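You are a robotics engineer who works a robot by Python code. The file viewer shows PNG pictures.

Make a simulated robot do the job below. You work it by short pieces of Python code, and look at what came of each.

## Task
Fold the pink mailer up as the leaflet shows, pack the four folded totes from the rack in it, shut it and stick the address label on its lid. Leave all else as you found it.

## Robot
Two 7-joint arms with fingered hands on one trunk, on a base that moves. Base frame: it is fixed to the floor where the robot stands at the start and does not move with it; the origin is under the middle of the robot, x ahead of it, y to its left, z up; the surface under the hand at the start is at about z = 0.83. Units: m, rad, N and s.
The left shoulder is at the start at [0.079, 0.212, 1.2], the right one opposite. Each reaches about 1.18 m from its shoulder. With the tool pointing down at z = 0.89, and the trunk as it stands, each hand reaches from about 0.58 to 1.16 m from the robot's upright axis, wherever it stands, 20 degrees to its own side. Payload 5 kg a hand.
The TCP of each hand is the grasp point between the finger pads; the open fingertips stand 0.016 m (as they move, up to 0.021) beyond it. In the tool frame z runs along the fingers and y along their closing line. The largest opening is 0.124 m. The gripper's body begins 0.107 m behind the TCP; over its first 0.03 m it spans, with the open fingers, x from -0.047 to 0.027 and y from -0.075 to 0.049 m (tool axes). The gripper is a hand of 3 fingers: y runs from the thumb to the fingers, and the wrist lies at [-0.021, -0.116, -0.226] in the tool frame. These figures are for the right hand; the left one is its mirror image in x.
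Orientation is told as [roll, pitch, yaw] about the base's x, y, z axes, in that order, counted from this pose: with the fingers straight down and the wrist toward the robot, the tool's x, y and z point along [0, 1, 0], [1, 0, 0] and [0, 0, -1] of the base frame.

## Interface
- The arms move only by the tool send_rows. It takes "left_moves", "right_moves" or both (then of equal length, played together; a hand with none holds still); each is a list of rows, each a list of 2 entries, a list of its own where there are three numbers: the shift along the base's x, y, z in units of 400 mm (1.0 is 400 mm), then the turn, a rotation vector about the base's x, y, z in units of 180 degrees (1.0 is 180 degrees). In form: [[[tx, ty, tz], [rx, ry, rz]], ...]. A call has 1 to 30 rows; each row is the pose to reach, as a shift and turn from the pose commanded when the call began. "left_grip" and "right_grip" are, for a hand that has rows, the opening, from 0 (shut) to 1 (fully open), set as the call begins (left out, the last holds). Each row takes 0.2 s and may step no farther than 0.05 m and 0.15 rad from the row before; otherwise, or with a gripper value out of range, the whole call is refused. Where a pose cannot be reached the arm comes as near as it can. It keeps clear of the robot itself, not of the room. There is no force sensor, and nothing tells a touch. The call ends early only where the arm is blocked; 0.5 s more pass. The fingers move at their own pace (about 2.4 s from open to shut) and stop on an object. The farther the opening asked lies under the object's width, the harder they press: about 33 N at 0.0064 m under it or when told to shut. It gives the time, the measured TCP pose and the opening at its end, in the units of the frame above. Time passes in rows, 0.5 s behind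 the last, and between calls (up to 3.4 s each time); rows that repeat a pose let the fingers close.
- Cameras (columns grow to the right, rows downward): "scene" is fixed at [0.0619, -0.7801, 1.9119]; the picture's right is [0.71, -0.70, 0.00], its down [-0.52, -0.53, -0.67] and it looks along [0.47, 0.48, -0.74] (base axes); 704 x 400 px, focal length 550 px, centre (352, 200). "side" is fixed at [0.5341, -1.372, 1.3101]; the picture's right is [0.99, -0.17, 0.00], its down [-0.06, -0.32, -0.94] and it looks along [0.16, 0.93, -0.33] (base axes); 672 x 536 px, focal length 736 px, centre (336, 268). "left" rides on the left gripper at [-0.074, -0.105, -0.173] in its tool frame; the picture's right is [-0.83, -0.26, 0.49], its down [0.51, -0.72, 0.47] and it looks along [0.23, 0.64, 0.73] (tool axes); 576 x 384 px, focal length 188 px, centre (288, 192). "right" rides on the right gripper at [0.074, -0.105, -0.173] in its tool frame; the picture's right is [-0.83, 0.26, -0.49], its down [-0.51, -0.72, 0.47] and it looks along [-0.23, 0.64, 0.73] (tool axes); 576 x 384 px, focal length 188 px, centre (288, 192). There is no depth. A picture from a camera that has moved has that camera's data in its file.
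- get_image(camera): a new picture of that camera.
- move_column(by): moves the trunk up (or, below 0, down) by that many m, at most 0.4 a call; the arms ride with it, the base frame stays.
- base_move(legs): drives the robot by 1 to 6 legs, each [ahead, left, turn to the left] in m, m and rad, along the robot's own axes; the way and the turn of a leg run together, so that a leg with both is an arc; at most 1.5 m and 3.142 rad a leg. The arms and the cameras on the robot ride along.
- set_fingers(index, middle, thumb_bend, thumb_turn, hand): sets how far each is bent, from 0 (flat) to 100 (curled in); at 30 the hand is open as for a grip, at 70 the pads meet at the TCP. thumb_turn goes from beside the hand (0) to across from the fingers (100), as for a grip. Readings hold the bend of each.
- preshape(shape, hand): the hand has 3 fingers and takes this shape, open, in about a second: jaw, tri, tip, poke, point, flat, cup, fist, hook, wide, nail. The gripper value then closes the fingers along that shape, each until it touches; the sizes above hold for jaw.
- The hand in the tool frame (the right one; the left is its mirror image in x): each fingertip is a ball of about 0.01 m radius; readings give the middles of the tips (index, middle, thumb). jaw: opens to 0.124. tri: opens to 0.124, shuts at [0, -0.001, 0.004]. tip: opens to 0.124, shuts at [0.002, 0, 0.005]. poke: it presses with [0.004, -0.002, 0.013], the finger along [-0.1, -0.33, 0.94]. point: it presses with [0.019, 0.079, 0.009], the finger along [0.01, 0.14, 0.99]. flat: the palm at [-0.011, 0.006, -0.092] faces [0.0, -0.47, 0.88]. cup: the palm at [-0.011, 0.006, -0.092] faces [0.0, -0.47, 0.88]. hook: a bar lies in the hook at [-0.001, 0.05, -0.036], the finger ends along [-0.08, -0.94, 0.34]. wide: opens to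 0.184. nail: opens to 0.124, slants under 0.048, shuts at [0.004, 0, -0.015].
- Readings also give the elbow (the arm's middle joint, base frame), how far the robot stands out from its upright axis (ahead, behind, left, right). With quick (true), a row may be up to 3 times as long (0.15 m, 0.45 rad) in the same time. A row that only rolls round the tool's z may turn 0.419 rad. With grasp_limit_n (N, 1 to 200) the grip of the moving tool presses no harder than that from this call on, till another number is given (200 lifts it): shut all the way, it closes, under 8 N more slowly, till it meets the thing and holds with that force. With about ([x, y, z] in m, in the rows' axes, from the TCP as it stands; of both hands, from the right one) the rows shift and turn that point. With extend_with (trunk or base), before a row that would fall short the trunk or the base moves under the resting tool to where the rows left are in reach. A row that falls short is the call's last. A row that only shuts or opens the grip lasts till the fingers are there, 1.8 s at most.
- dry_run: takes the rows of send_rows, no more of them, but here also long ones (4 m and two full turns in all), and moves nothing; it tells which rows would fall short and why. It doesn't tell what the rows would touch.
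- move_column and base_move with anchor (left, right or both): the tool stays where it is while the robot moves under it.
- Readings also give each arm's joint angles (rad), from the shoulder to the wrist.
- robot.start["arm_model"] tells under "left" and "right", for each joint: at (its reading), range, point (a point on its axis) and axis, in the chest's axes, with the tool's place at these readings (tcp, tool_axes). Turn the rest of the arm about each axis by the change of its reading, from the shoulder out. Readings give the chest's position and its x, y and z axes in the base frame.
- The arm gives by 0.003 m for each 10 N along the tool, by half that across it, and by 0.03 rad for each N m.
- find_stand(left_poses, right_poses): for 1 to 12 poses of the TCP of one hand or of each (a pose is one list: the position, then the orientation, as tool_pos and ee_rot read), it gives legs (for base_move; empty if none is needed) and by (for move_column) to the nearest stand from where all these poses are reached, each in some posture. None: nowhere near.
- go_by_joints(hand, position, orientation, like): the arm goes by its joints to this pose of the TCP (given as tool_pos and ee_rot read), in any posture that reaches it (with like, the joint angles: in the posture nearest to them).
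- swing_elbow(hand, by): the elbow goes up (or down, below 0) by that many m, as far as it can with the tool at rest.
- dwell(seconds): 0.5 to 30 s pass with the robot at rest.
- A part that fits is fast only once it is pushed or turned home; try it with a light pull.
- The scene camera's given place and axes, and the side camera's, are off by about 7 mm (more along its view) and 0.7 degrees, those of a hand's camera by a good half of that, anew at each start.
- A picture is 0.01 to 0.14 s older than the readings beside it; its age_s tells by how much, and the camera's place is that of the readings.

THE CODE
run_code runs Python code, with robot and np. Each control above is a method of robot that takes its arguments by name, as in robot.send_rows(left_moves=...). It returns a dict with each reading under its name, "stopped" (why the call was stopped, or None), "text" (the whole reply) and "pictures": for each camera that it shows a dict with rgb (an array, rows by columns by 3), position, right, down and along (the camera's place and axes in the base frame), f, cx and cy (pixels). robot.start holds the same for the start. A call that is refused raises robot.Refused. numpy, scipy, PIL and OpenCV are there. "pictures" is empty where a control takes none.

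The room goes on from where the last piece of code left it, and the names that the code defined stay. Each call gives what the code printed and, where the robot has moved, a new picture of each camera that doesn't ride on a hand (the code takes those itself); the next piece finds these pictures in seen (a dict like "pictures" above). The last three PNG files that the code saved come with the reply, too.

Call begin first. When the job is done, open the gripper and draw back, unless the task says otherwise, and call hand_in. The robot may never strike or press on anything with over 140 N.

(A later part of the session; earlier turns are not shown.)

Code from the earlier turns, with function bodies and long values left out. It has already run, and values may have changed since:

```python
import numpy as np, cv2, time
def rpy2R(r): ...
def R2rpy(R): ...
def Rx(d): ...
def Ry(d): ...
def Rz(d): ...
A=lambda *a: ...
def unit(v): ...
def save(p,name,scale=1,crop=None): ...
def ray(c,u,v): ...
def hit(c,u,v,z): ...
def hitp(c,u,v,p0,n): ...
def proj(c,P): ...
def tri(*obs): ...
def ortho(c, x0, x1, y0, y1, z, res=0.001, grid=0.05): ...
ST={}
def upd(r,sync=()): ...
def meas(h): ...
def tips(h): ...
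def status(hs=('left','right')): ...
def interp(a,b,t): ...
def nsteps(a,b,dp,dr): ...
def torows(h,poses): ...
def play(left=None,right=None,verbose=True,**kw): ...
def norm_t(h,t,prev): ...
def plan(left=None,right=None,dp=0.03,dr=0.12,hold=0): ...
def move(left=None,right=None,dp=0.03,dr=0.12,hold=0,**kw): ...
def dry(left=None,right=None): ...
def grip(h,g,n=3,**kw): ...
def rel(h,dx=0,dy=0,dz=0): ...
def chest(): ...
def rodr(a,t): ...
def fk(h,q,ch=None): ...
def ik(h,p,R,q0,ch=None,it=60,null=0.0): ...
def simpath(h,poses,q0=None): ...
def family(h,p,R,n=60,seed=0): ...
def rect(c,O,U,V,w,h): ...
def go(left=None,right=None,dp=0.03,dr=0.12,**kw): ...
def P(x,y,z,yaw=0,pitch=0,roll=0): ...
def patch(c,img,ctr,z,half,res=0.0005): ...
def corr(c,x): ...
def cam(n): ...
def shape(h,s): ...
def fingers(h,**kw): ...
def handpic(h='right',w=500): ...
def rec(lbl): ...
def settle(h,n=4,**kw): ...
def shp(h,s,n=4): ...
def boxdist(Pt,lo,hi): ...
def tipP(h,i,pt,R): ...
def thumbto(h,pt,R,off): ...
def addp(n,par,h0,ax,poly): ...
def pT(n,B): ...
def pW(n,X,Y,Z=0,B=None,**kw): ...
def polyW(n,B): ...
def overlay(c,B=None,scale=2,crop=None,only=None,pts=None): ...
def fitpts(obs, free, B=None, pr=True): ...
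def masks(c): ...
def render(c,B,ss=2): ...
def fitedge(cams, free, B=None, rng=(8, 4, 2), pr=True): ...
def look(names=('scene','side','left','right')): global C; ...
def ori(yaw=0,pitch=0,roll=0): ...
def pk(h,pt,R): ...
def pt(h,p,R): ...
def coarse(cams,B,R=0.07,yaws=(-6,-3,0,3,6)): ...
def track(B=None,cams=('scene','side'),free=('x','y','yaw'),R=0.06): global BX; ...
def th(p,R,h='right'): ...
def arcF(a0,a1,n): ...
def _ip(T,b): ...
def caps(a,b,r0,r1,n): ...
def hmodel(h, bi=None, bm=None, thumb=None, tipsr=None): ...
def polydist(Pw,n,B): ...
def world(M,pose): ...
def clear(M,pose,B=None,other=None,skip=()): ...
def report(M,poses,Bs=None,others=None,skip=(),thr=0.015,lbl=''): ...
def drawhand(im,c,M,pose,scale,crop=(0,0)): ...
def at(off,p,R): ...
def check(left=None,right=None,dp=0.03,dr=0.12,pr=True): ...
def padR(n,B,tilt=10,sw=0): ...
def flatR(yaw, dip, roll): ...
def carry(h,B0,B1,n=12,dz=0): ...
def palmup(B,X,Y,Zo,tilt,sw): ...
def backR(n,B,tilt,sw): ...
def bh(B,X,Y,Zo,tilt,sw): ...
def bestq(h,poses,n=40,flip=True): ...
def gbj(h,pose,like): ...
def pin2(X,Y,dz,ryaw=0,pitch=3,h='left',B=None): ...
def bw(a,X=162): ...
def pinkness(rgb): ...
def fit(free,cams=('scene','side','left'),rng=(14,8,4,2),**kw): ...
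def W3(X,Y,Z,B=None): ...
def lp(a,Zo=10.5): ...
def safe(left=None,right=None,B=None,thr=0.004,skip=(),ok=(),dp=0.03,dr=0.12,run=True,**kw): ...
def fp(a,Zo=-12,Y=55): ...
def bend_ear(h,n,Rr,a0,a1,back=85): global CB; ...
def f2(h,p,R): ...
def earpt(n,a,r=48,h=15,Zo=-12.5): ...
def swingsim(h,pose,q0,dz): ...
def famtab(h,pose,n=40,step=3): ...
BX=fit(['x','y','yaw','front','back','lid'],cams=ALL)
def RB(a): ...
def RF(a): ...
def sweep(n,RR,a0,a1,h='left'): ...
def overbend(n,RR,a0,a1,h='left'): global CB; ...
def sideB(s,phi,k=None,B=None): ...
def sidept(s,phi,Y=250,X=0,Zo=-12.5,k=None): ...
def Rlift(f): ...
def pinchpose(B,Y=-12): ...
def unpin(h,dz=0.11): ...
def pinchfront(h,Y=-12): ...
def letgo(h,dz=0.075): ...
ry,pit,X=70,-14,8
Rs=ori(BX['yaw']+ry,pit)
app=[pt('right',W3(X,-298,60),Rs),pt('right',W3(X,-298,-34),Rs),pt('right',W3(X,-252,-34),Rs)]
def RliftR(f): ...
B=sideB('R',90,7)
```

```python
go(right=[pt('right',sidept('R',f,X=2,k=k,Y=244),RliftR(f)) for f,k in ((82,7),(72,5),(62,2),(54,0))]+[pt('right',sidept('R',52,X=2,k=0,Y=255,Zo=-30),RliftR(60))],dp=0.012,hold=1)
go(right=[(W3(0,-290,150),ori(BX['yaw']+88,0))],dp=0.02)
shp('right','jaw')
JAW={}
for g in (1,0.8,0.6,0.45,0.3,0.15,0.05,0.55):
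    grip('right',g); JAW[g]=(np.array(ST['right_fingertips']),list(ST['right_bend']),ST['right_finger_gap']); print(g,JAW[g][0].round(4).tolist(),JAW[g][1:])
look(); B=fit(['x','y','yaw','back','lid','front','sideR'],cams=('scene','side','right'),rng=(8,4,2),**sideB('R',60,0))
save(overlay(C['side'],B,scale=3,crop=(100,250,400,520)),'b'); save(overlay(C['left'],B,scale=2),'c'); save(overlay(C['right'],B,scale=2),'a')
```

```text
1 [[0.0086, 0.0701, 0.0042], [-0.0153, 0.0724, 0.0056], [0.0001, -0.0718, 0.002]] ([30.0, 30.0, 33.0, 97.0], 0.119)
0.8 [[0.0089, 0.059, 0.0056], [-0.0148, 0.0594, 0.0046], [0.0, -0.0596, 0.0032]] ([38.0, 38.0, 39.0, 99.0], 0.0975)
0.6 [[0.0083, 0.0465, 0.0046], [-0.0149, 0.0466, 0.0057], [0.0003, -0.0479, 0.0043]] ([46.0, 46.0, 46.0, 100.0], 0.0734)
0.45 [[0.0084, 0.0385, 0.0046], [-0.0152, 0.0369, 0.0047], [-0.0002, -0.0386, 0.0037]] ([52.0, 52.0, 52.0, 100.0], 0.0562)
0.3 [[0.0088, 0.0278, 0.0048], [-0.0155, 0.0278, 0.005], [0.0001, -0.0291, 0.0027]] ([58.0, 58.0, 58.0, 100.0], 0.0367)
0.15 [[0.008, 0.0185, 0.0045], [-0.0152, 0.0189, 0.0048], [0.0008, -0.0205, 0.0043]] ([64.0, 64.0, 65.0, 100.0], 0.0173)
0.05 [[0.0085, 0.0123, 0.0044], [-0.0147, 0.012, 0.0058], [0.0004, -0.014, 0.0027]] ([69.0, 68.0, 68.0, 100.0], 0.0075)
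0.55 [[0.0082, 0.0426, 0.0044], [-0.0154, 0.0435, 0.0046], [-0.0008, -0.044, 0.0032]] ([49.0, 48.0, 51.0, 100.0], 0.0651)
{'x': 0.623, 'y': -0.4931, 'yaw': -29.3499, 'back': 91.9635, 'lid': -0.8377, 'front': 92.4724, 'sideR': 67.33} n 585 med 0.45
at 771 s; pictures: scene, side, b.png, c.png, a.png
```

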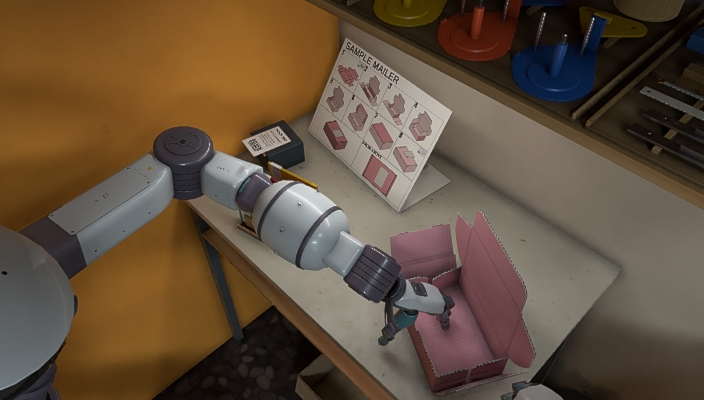

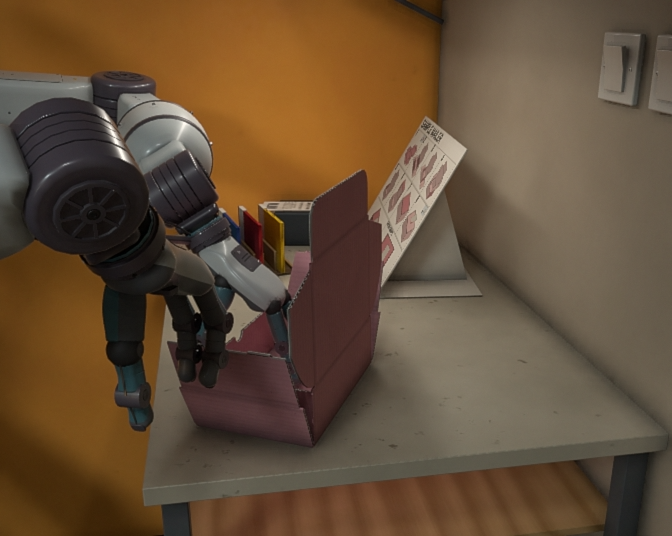

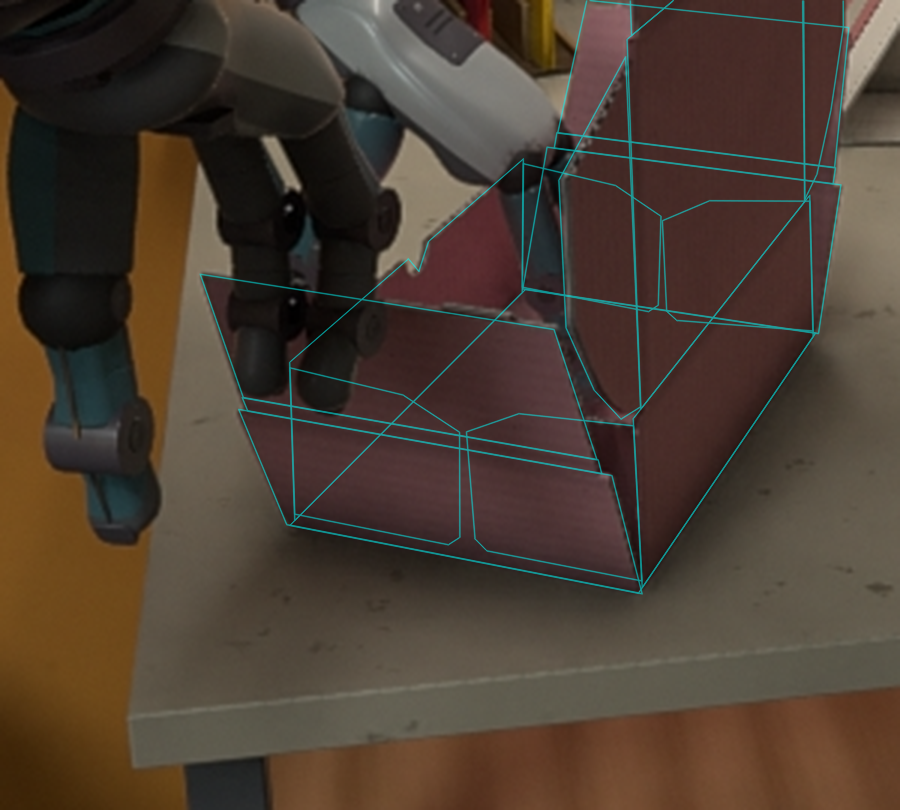

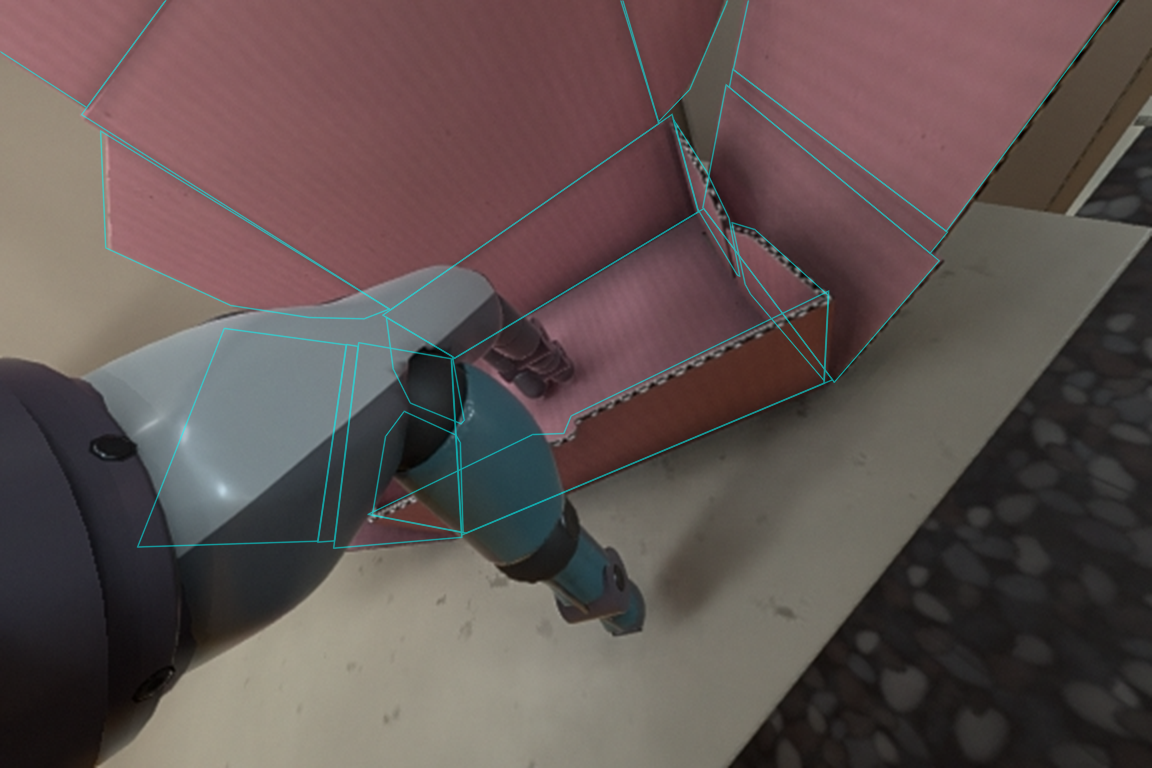

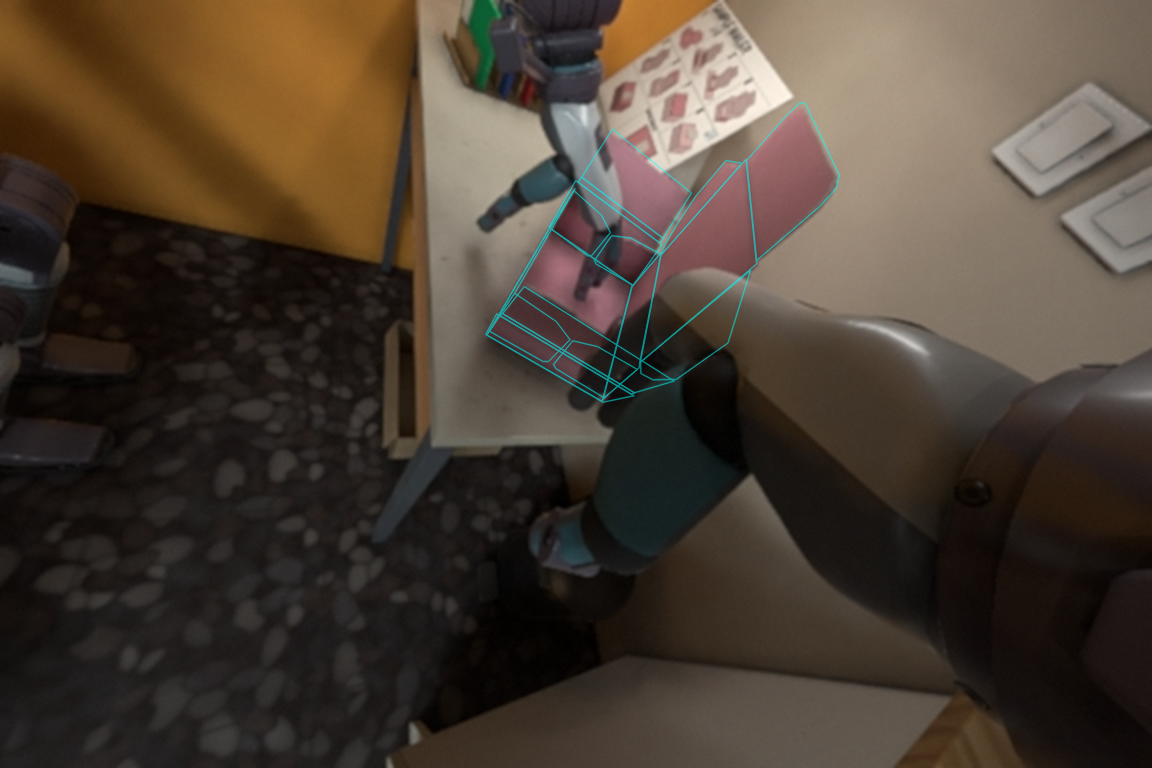

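```python
BX.update(x=0.6235,y=-0.492,yaw=-29.3,back=91,lid=0,front=91,sideR=67,stripR=0,innerR=0)
def jawmodel(h,g):
    y=np.interp(g,[0,0.05,0.15,0.3,0.45,0.6,0.8,1],[0.010,0.012,0.0187,0.028,0.0377,0.0465,0.059,0.0713]); b=np.interp(g,[0,0.15,0.3,0.45,0.6,0.8,1],[70,64,58,52,46,38,30])
    return hmodel(h,b,b,None,np.array([[0.0085,y,0.0046],[-0.015,y,0.005],[0,-y-0.001,0.003]])),y
def rollB(s,side,phi,B=None): return dict(B or BX,**{'side'+s:side,'strip'+s:phi/2,'inner'+s:phi/2})
def rollpose(h,s,side,phi,g,pitch,r=48,X=-5,B=None,extra=0):
    b=rollB(s,side,phi,B); sg=1 if s=='L' else -1; M,y=jawmodel(h,g)
    R=ori(b['yaw']-sg*90,pitch); off=A(-0.003 if h=='right' else 0.003,y,0.005)
    keep=np.array([l[0] in 'im' for l in M[1]])
    for Zo in np.arange(-11,-60,-0.5):
        p=at(off,pW('inner'+s,X,sg*(200+r),Zo,b),R)
        if (polydist(world(M,p),'inner'+s,b)-M[0][:,3])[keep].min()>=0: break
    lab=M[1][keep][(polydist(world(M,p),'inner'+s,b)-M[0][:,3])[keep].argmin()]
    return at(off,pW('inner'+s,X,sg*(200+r),Zo+extra,b),R),b,M,lab,Zo
seq=[(67,0,-30,52),(75,10,-30,52),(83,16,-30,52),(91,20,-30,52),(91,35,-28,50),(91,50,-25,48),(91,65,-22,48),(91,80,-18,48),(91,95,-14,48),(91,110,-10,48),(91,122,-5,48),(91,135,0,48)]
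ML=hmodel('left'); ps=[]
for side,phi,pit,r in seq:
    p,b,M,lab,Zo=rollpose('right','R',side,phi,0.55,pit,r); ps.append(p)
    c=clear(M,p,b,(ML,meas('left'))); R0_,t0=pT('base',b); tc=R0_.T@(p[0]-t0)*1000; thb=R0_.T@(world(M,p)[M[1]=='ttip'][0]-t0)*1000
    print(side,phi,lab,Zo,'tcp s,z',(tc[1]+119).round(0),tc[2].round(0),'thumb',(thb[1]+119).round(0),thb[2].round(0),'|','; '.join('%s %.0f(%s)'%(n,d*1000,l) for n,(d,l) in sorted(c.items(),key=lambda t:t[1][0]) if d<0.025 and n!='innerR'), '| L-inner %.0f'%(clear(ML,meas('left'),b)['innerR'][0]*1000))
print(check(right=ps))
```

```text
67 0 m2 -29.0 tcp s,z -119.0 94.0 thumb -156.0 69.0 |  | L-inner 137
75 10 m2 -22.0 tcp s,z -87.0 111.0 thumb -124.0 86.0 |  | L-inner 111
83 16 m2 -15.5 tcp s,z -56.0 117.0 thumb -93.0 92.0 |  | L-inner 96
91 20 mtip -12.5 tcp s,z -30.0 116.0 thumb -68.0 92.0 |  | L-inner 75
91 35 mtip -12.5 tcp s,z -18.0 112.0 thumb -56.0 89.0 |  | L-inner 58
91 50 mtip -12.5 tcp s,z -7.0 106.0 thumb -47.0 85.0 |  | L-inner 45
91 65 mtip -12.5 tcp s,z 2.0 99.0 thumb -38.0 79.0 |  | L-inner 38
91 80 mtip -12.0 tcp s,z 9.0 90.0 thumb -32.0 73.0 | sideR 21(ttip); stripR 21(ttip) | L-inner 38
91 95 mtip -12.0 tcp s,z 13.0 80.0 thumb -30.0 66.0 | sideR 18(ttip); stripR 19(ttip); earFR 25(ttip) | L-inner 38
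91 110 mtip -12.5 tcp s,z 13.0 69.0 thumb -30.0 59.0 | sideR 18(ttip); stripR 20(t3); earFR 24(ttip) | L-inner 43
91 122 mtip -12.5 tcp s,z 12.0 62.0 thumb -33.0 55.0 | sideR 20(t2); stripR 20(t2) | L-inner 51
91 135 mtip -12.0 tcp s,z 7.0 55.0 thumb -37.0 52.0 | sideR 22(t2); stripR 23(t2) | L-inner 61
right maxerr 0.0000 qend [ 1.69  1.13 -1.24  1.75  1.73 -1.   -0.57] margin [1.27 1.1  1.32 0.73 0.21 0.94 1.55] 
   elbow min [-0.01 -0.97  1.12] max [ 0.14 -0.91  1.17] wrist end [ 0.52 -0.7   1.11] rack 0.564 table 0.192 shelf 0.209
   counter 0.102
True
at 771 s; pictures: none, as the robot has not moved
```

```python
p0=rollpose('right','R',67,0,0.55,-30,52,extra=-15)[0]
safe(right=[p0],dp=0.02)
go(right=ps[:7],dp=0.007,hold=1)
status(); print(ST['right_fingertips'])
def shots(B,crop_scene=(400,280,560,400)):
    save(overlay(C['left'],B,scale=4,crop=(250,0,500,230)),'c'); save(C['scene'],'a',6,crop_scene); save(overlay(C['side'],B,scale=4,crop=(150,280,370,470)),'b')
look(); shots(rollB('R',91,65))
```

```text
right all clear
left p [ 0.5683 -0.4451  0.8559] rpy [  0.2   5.  -24.1] err mm [-0.6 -0.9  7.9] deg [-0.6 -1.9 -0. ] gap 0.1176 bend [30.0, 30.0, 34.0, 97.0]
    q [2.0, 0.302, -1.688, 1.698, 0.958, -1.166, 1.126] elbow [0.3838, 0.0368, 1.1514]
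right p [ 0.559  -0.5931  0.9321] rpy [  0.  -21.9  61. ] err mm [-0.4 -3.1  1.2] deg [-0.   0.   0.3] gap 0.068 bend [48.0, 48.0, 49.0, 100.0]
    q [1.504, 1.253, -1.063, 1.766, 2.155, -0.77, -0.944] elbow [0.0765, -0.9351, 1.1114]
[[0.0083, 0.044, 0.0051], [-0.0151, 0.0432, 0.0042], [-0.0012, -0.0443, 0.0033]]
at 782 s; pictures: scene, side, c.png, a.png, b.png
```

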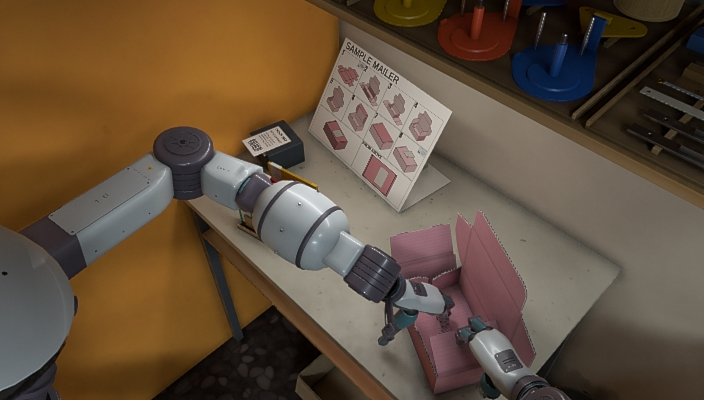

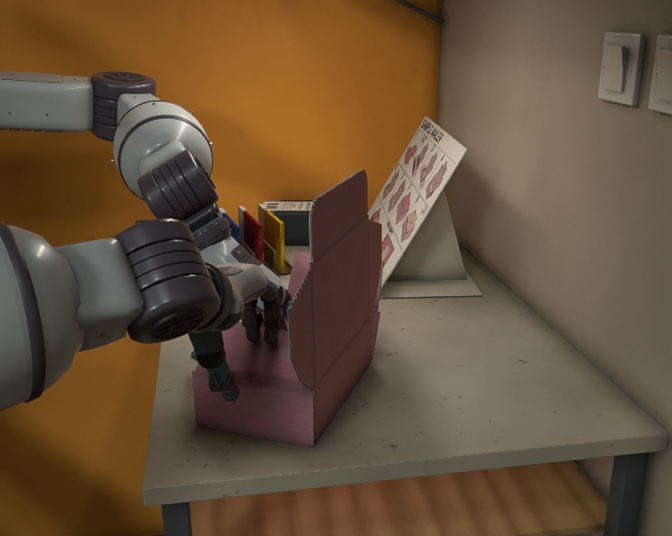

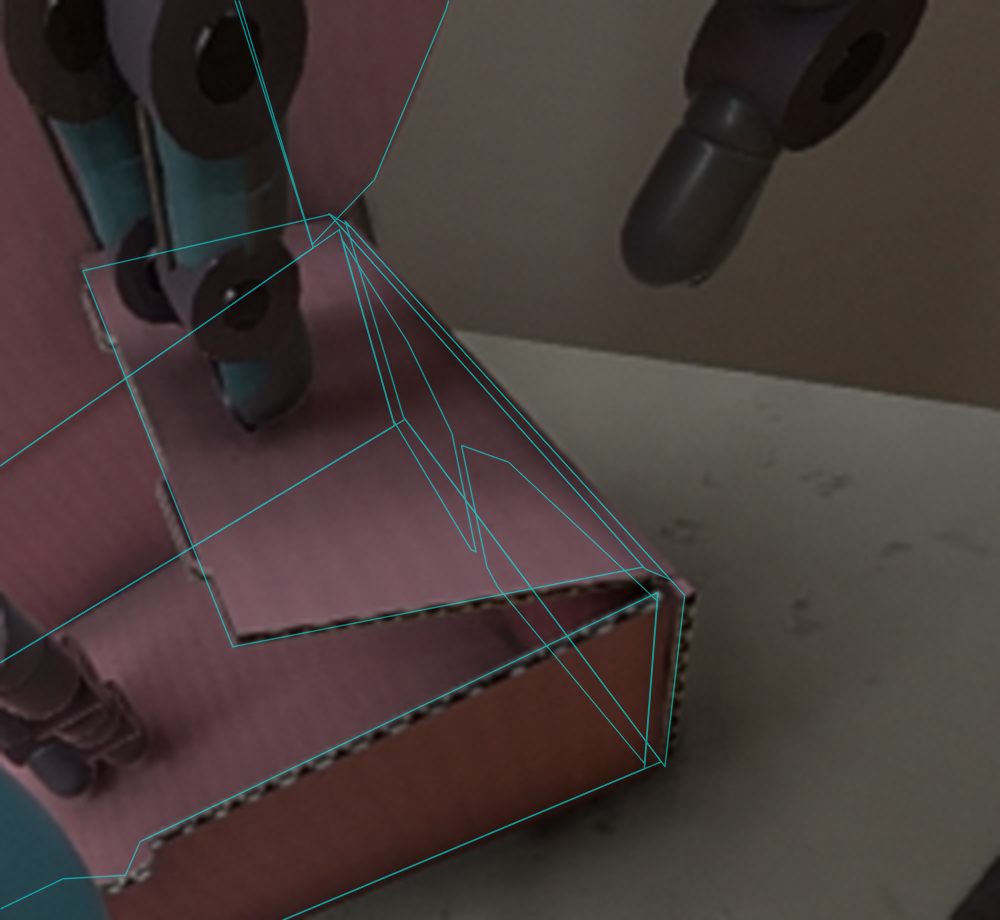

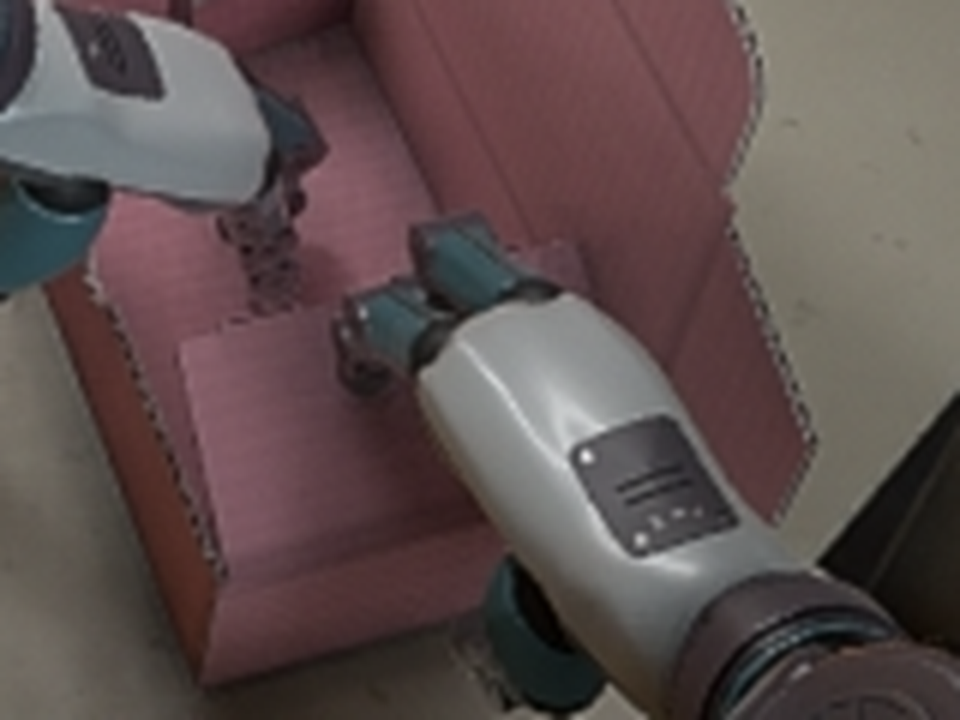

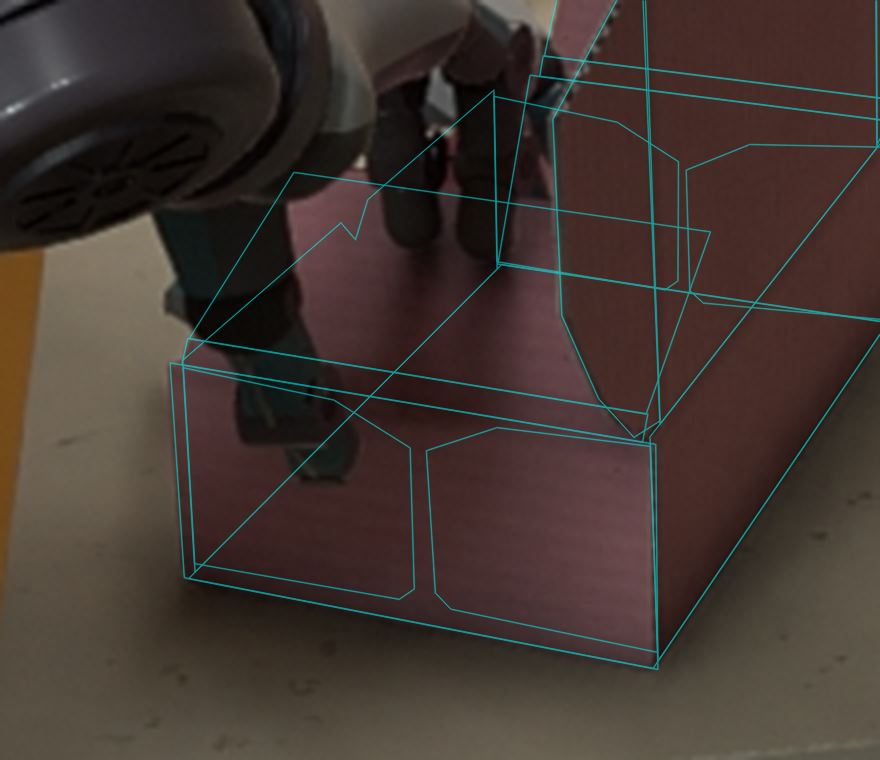

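```python
go(right=ps[7:10],dp=0.005,hold=1)
status(); print(ST['right_fingertips'])
look(); shots(rollB('R',91,110))
```

```text
left p [ 0.5688 -0.4448  0.8557] rpy [  0.3   5.1 -24. ] err mm [-0.1 -0.6  7.7] deg [-0.5 -1.9  0.1] gap 0.1176 bend [30.0, 30.0, 34.0, 97.0]
    q [2.0, 0.302, -1.688, 1.696, 0.956, -1.166, 1.127] elbow [0.3869, 0.0365, 1.1532]
right p [ 0.5659 -0.5802  0.9018] rpy [ 0.2 -9.9 61. ] err mm [ 1.  -0.   0.5] deg [-0.   0.3  0.4] gap 0.0684 bend [48.0, 47.0, 49.0, 100.0]
    q [1.627, 1.178, -1.182, 1.754, 1.892, -0.876, -0.712] elbow [0.1143, -0.9208, 1.1154]
[[0.0083, 0.044, 0.0051], [-0.0155, 0.0449, 0.004], [-0.0012, -0.0443, 0.0033]]
at 788 s; pictures: scene, side, c.png, a.png, b.png
```

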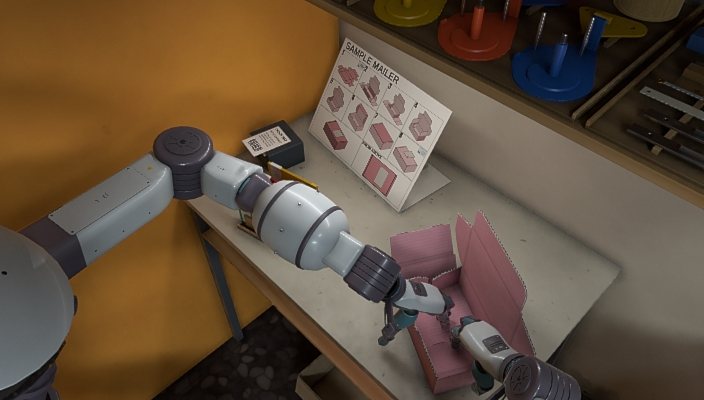

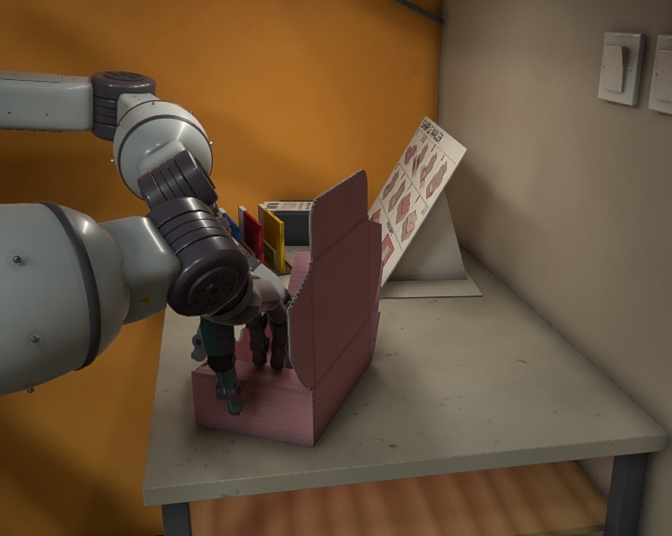

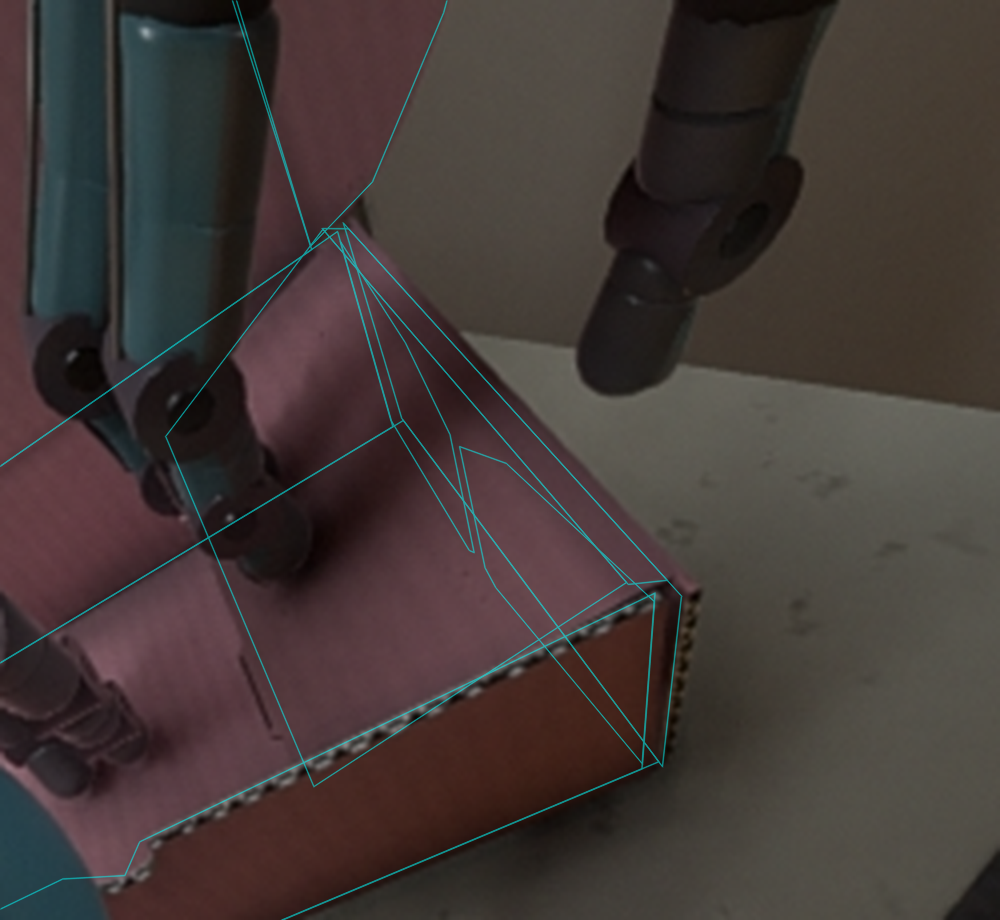

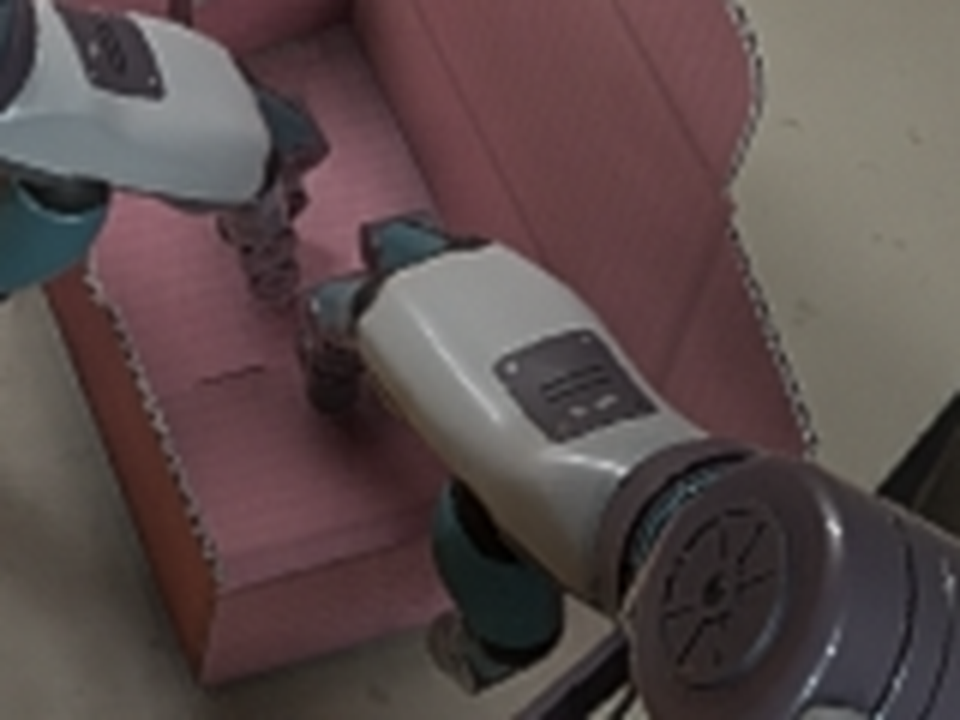

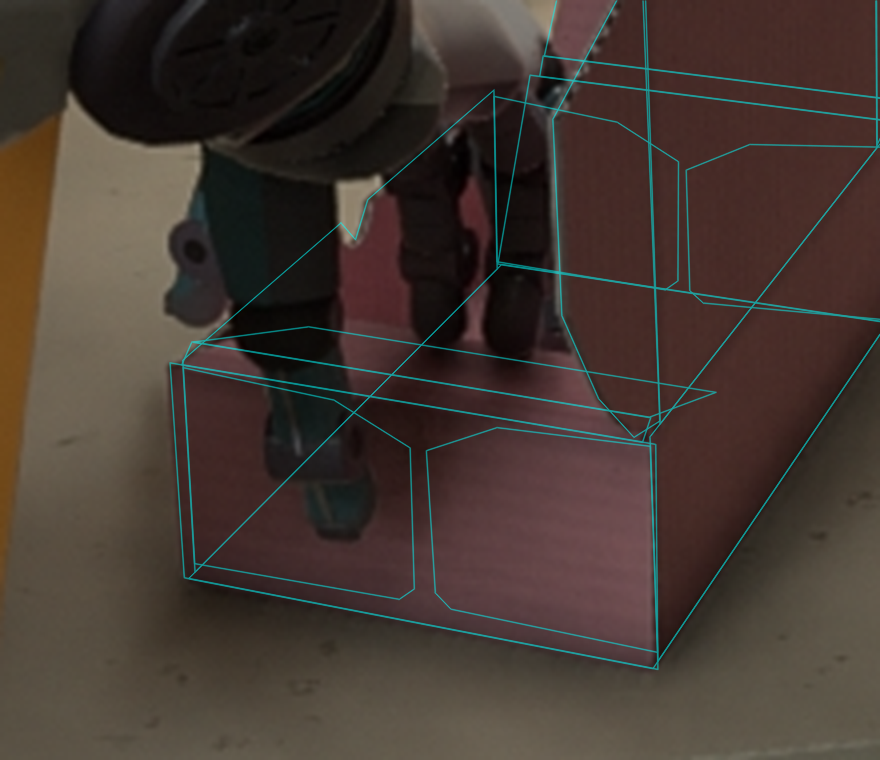

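```python
go(right=ps[10:12],dp=0.005,hold=1)
look(); shots(rollB('R',91,135))
def rolltab(h,s,rows):
    g_='left' if h=='right' else 'right'; out=[]
    for side,phi,g,pit,r in rows:
        p,b,M,lab,Zo=rollpose(h,s,side,phi,g,pit,r); out.append((p,g))
        c=clear(M,p,b,(hmodel(g_),meas(g_))); R0_,t0=pT('base',b); sg=1 if s=='L' else -1; tc=R0_.T@(p[0]-t0)*1000; thb=R0_.T@(world(M,p)[M[1]=='ttip'][0]-t0)*1000
        print(side,phi,g,lab,Zo,'tcp s,z',(119-sg*tc[1]).round(0),tc[2].round(0),'thumb',(119-sg*thb[1]).round(0),thb[2].round(0),'|','; '.join('%s %.0f(%s)'%(n,d*1000,l) for n,(d,l) in sorted(c.items(),key=lambda t:t[1][0]) if d<0.02 and n!='inner'+s and n[:3]!='ear'))
    return out
T=rolltab('right','R',[(90,135,0.55,0,48),(90,142,0.45,0,47),(90,150,0.36,0,46),(90,158,0.28,0,45),(90,166,0.22,0,44),(90,173,0.16,0,43),(90,180,0.11,0,42)])
```

```text
90 135 0.55 mtip -12.0 tcp s,z 6.0 56.0 thumb -38.0 53.0 | 
90 142 0.45 mtip -12.5 tcp s,z 9.0 51.0 thumb -30.0 48.0 | sideR 15(t2); stripR 15(t2)
90 150 0.36 mtip -12.0 tcp s,z 9.0 46.0 thumb -24.0 43.0 | sideR 9(t2); stripR 11(t2)
90 158 0.28 mtip -12.5 tcp s,z 10.0 42.0 thumb -18.0 39.0 | sideR 5(t2); stripR 8(t2)
90 166 0.22 mtip -12.0 tcp s,z 7.0 39.0 thumb -17.0 36.0 | sideR 4(ttip); stripR 9(t2)
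90 173 0.16 mtip -12.5 tcp s,z 6.0 37.0 thumb -14.0 34.0 | sideR 1(ttip); stripR 9(t2)
90 180 0.11 itip -12.0 tcp s,z 4.0 36.0 thumb -13.0 33.0 | sideR 0(ttip); stripR 10(t2)
at 793 s; pictures: scene, side, c.png, a.png, b.png
```

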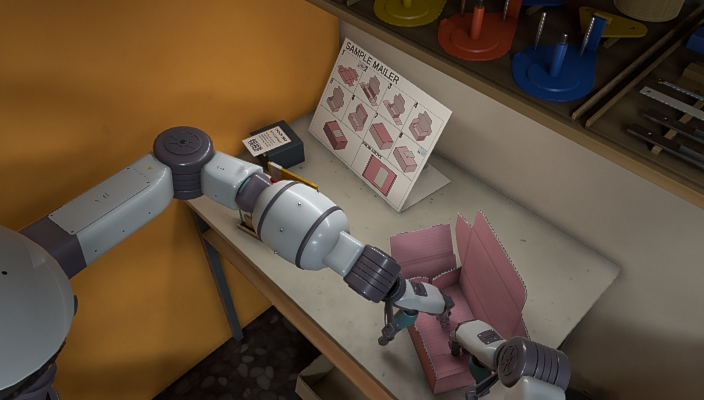

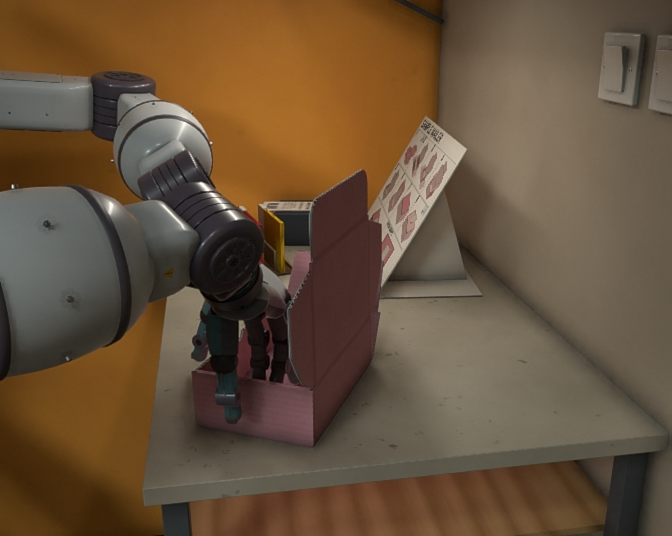

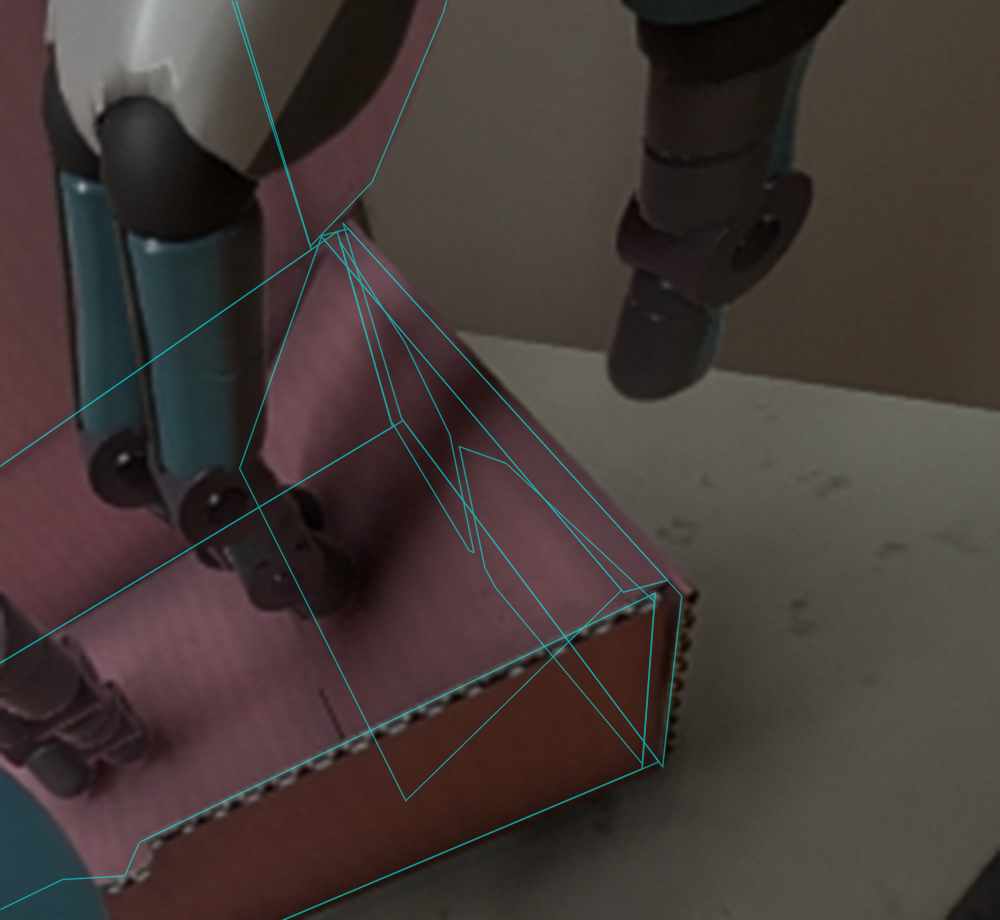

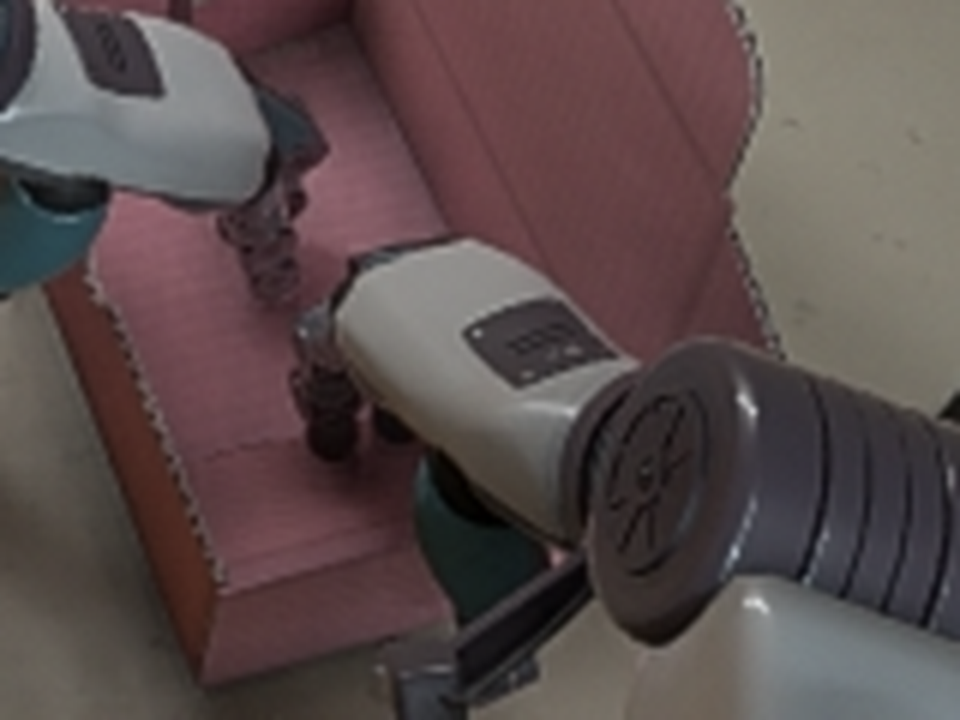

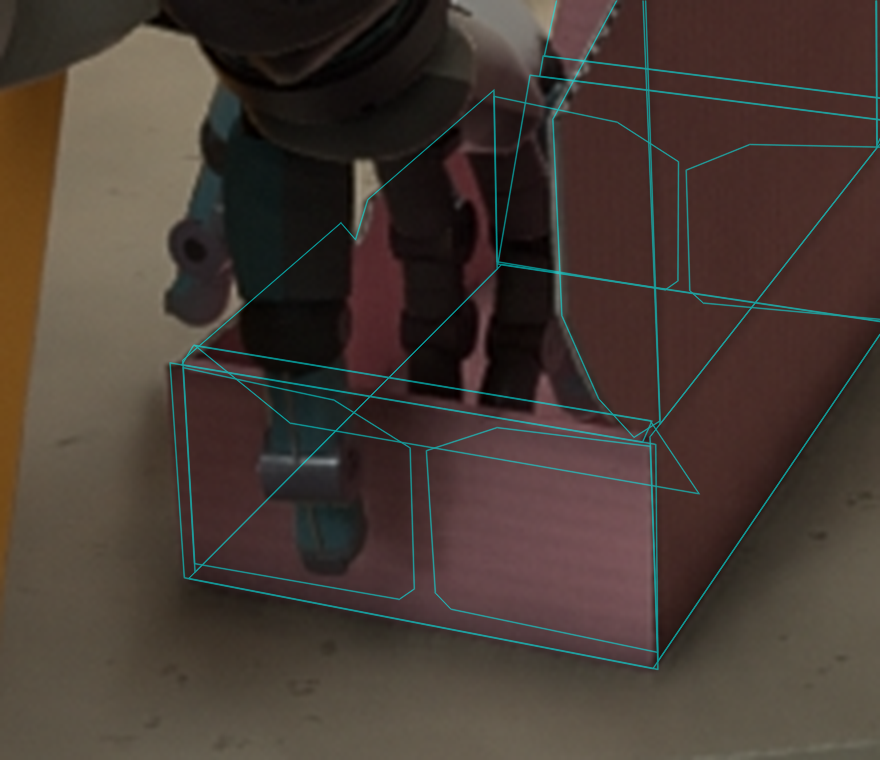

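```python
import dis
for p,g in T[1:5]:
    move(right=[p],dp=0.003,hold=2,right_grip=g,grasp_limit_n=30)
    print(g,ST['right_finger_gap'],np.array(ST['right_fingertips'])[:,1],((meas('right')[0]-p[0])*1000).round(1))
look(); shots(rollB('R',90,166))
B=fit(['x','y','yaw'],cams=('scene','side','left'),**rollB('R',90,166))
```

```text
0.45 0.0538 [ 0.0371  0.039  -0.0335] [ 1.5  0.1 -1.1]
0.36 0.0458 [ 0.0326  0.0337 -0.0289] [ 0.8  0.4 -0.7]
0.28 0.0392 [ 0.0289  0.0293 -0.0252] [ 0.5 -1.6 -0.8]
0.22 0.0275 [ 0.0242  0.0247 -0.0193] [ 0.4  0.3 -0.1]
{'x': 0.6222, 'y': -0.4924, 'yaw': -29.2559} n 407 med 0.55
at 802 s; pictures: scene, side, c.png, a.png, b.png
```

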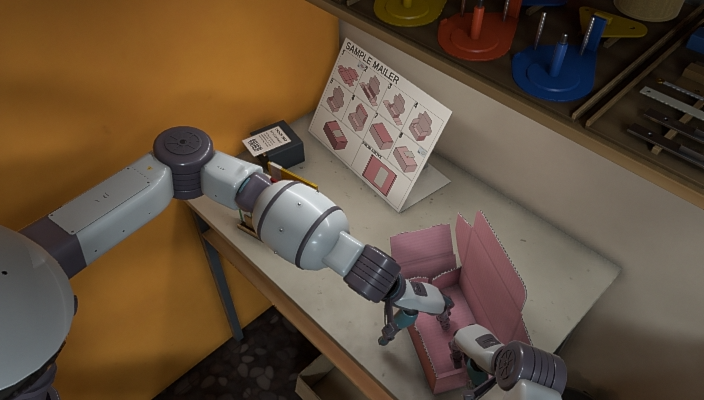

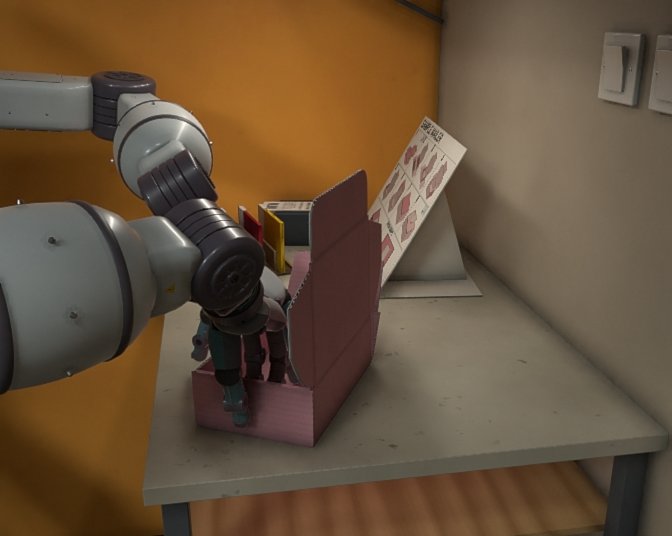

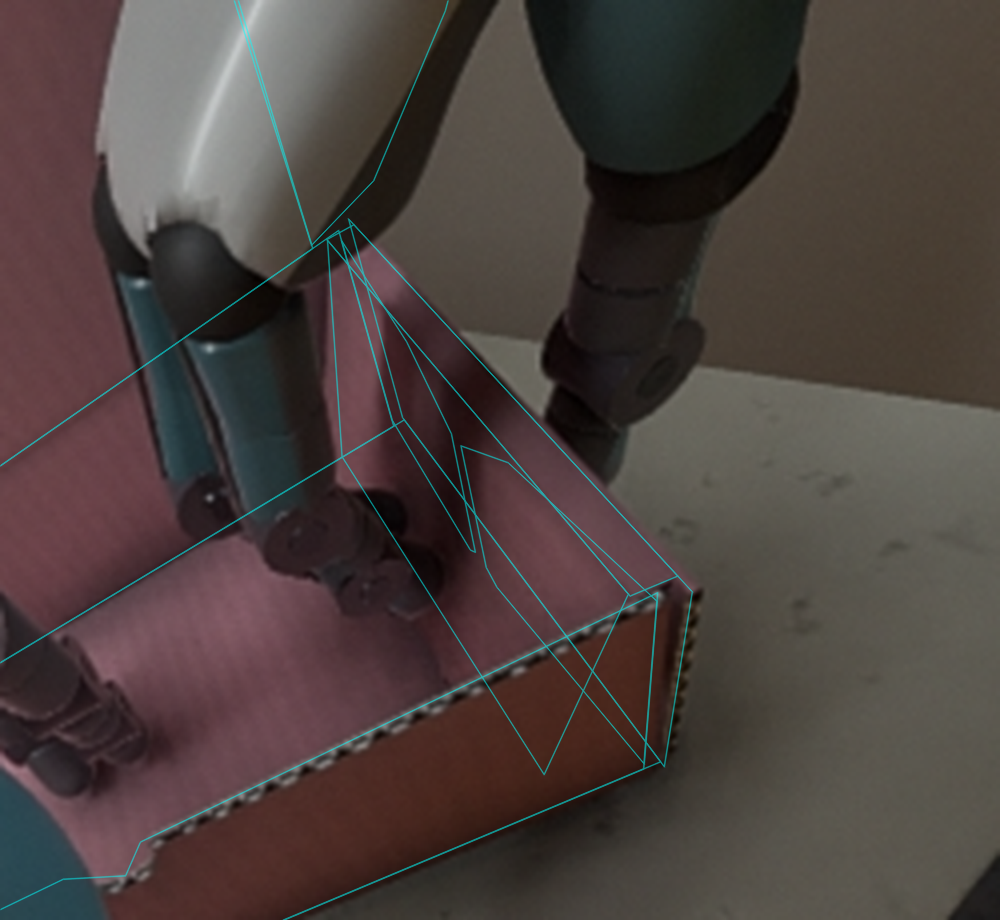

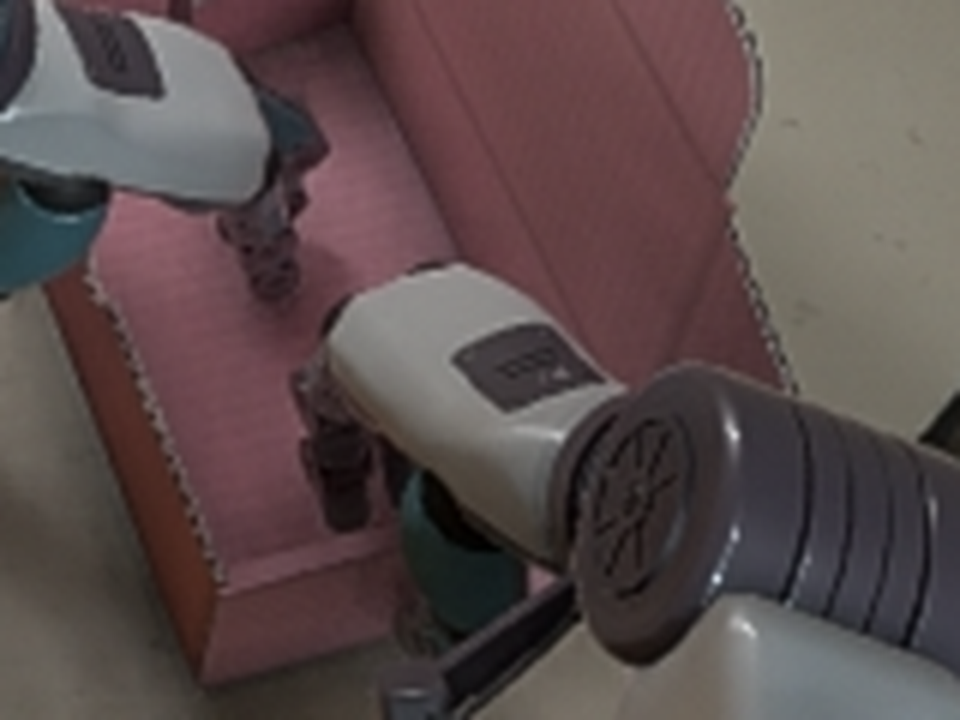

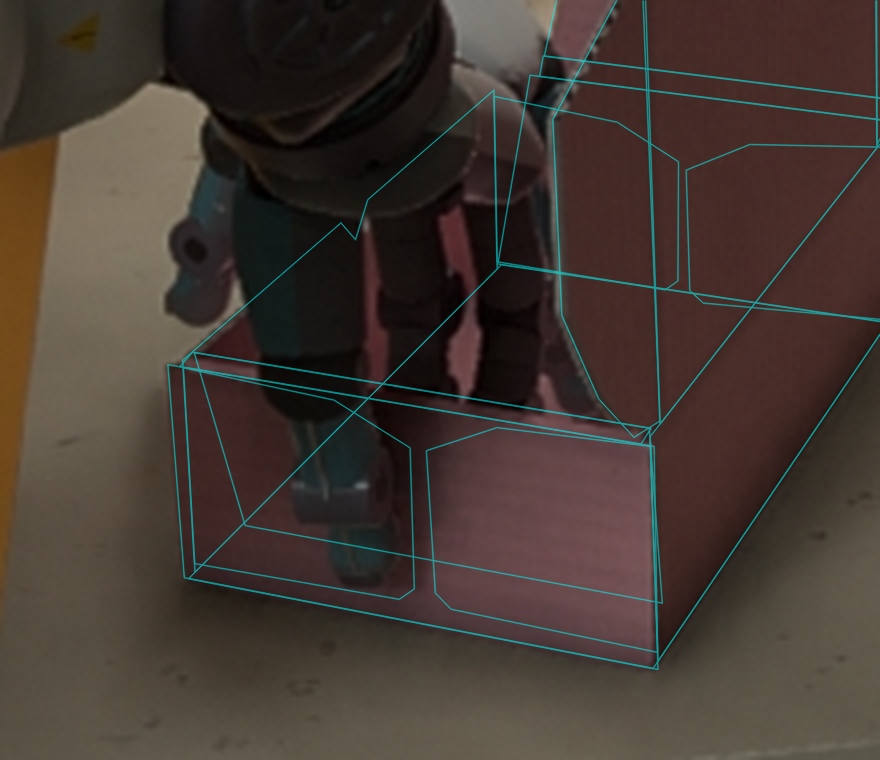

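```python
for p,g in T[5:7]:
    move(right=[p],dp=0.003,hold=3,right_grip=g,grasp_limit_n=30)
    print(g,ST['right_finger_gap'],np.array(ST['right_fingertips'])[:,1],((meas('right')[0]-p[0])*1000).round(1))
grip('right',0,grasp_limit_n=30); print(ST['right_finger_gap'],np.array(ST['right_fingertips'])[:,1],((meas('right')[0]-p[0])*1000).round(1))
look(); shots(rollB('R',90,180))
B=fit(['x','y','yaw'],cams=('scene','side','left'),**rollB('R',90,180))
```

```text
0.16 0.0205 [ 0.019   0.0201 -0.0159] [ 1.5  0.1 -0.2]
0.11 0.0183 [ 0.0161  0.0174 -0.0132] [-0.5 -0.7  0.6]
0.0124 [ 0.0129  0.0143 -0.0109] [-1.  -0.8  0.4]
{'x': 0.6237, 'y': -0.491, 'yaw': -29.3008} n 400 med 0.61
at 810 s; pictures: scene, side, c.png, a.png, b.png
```

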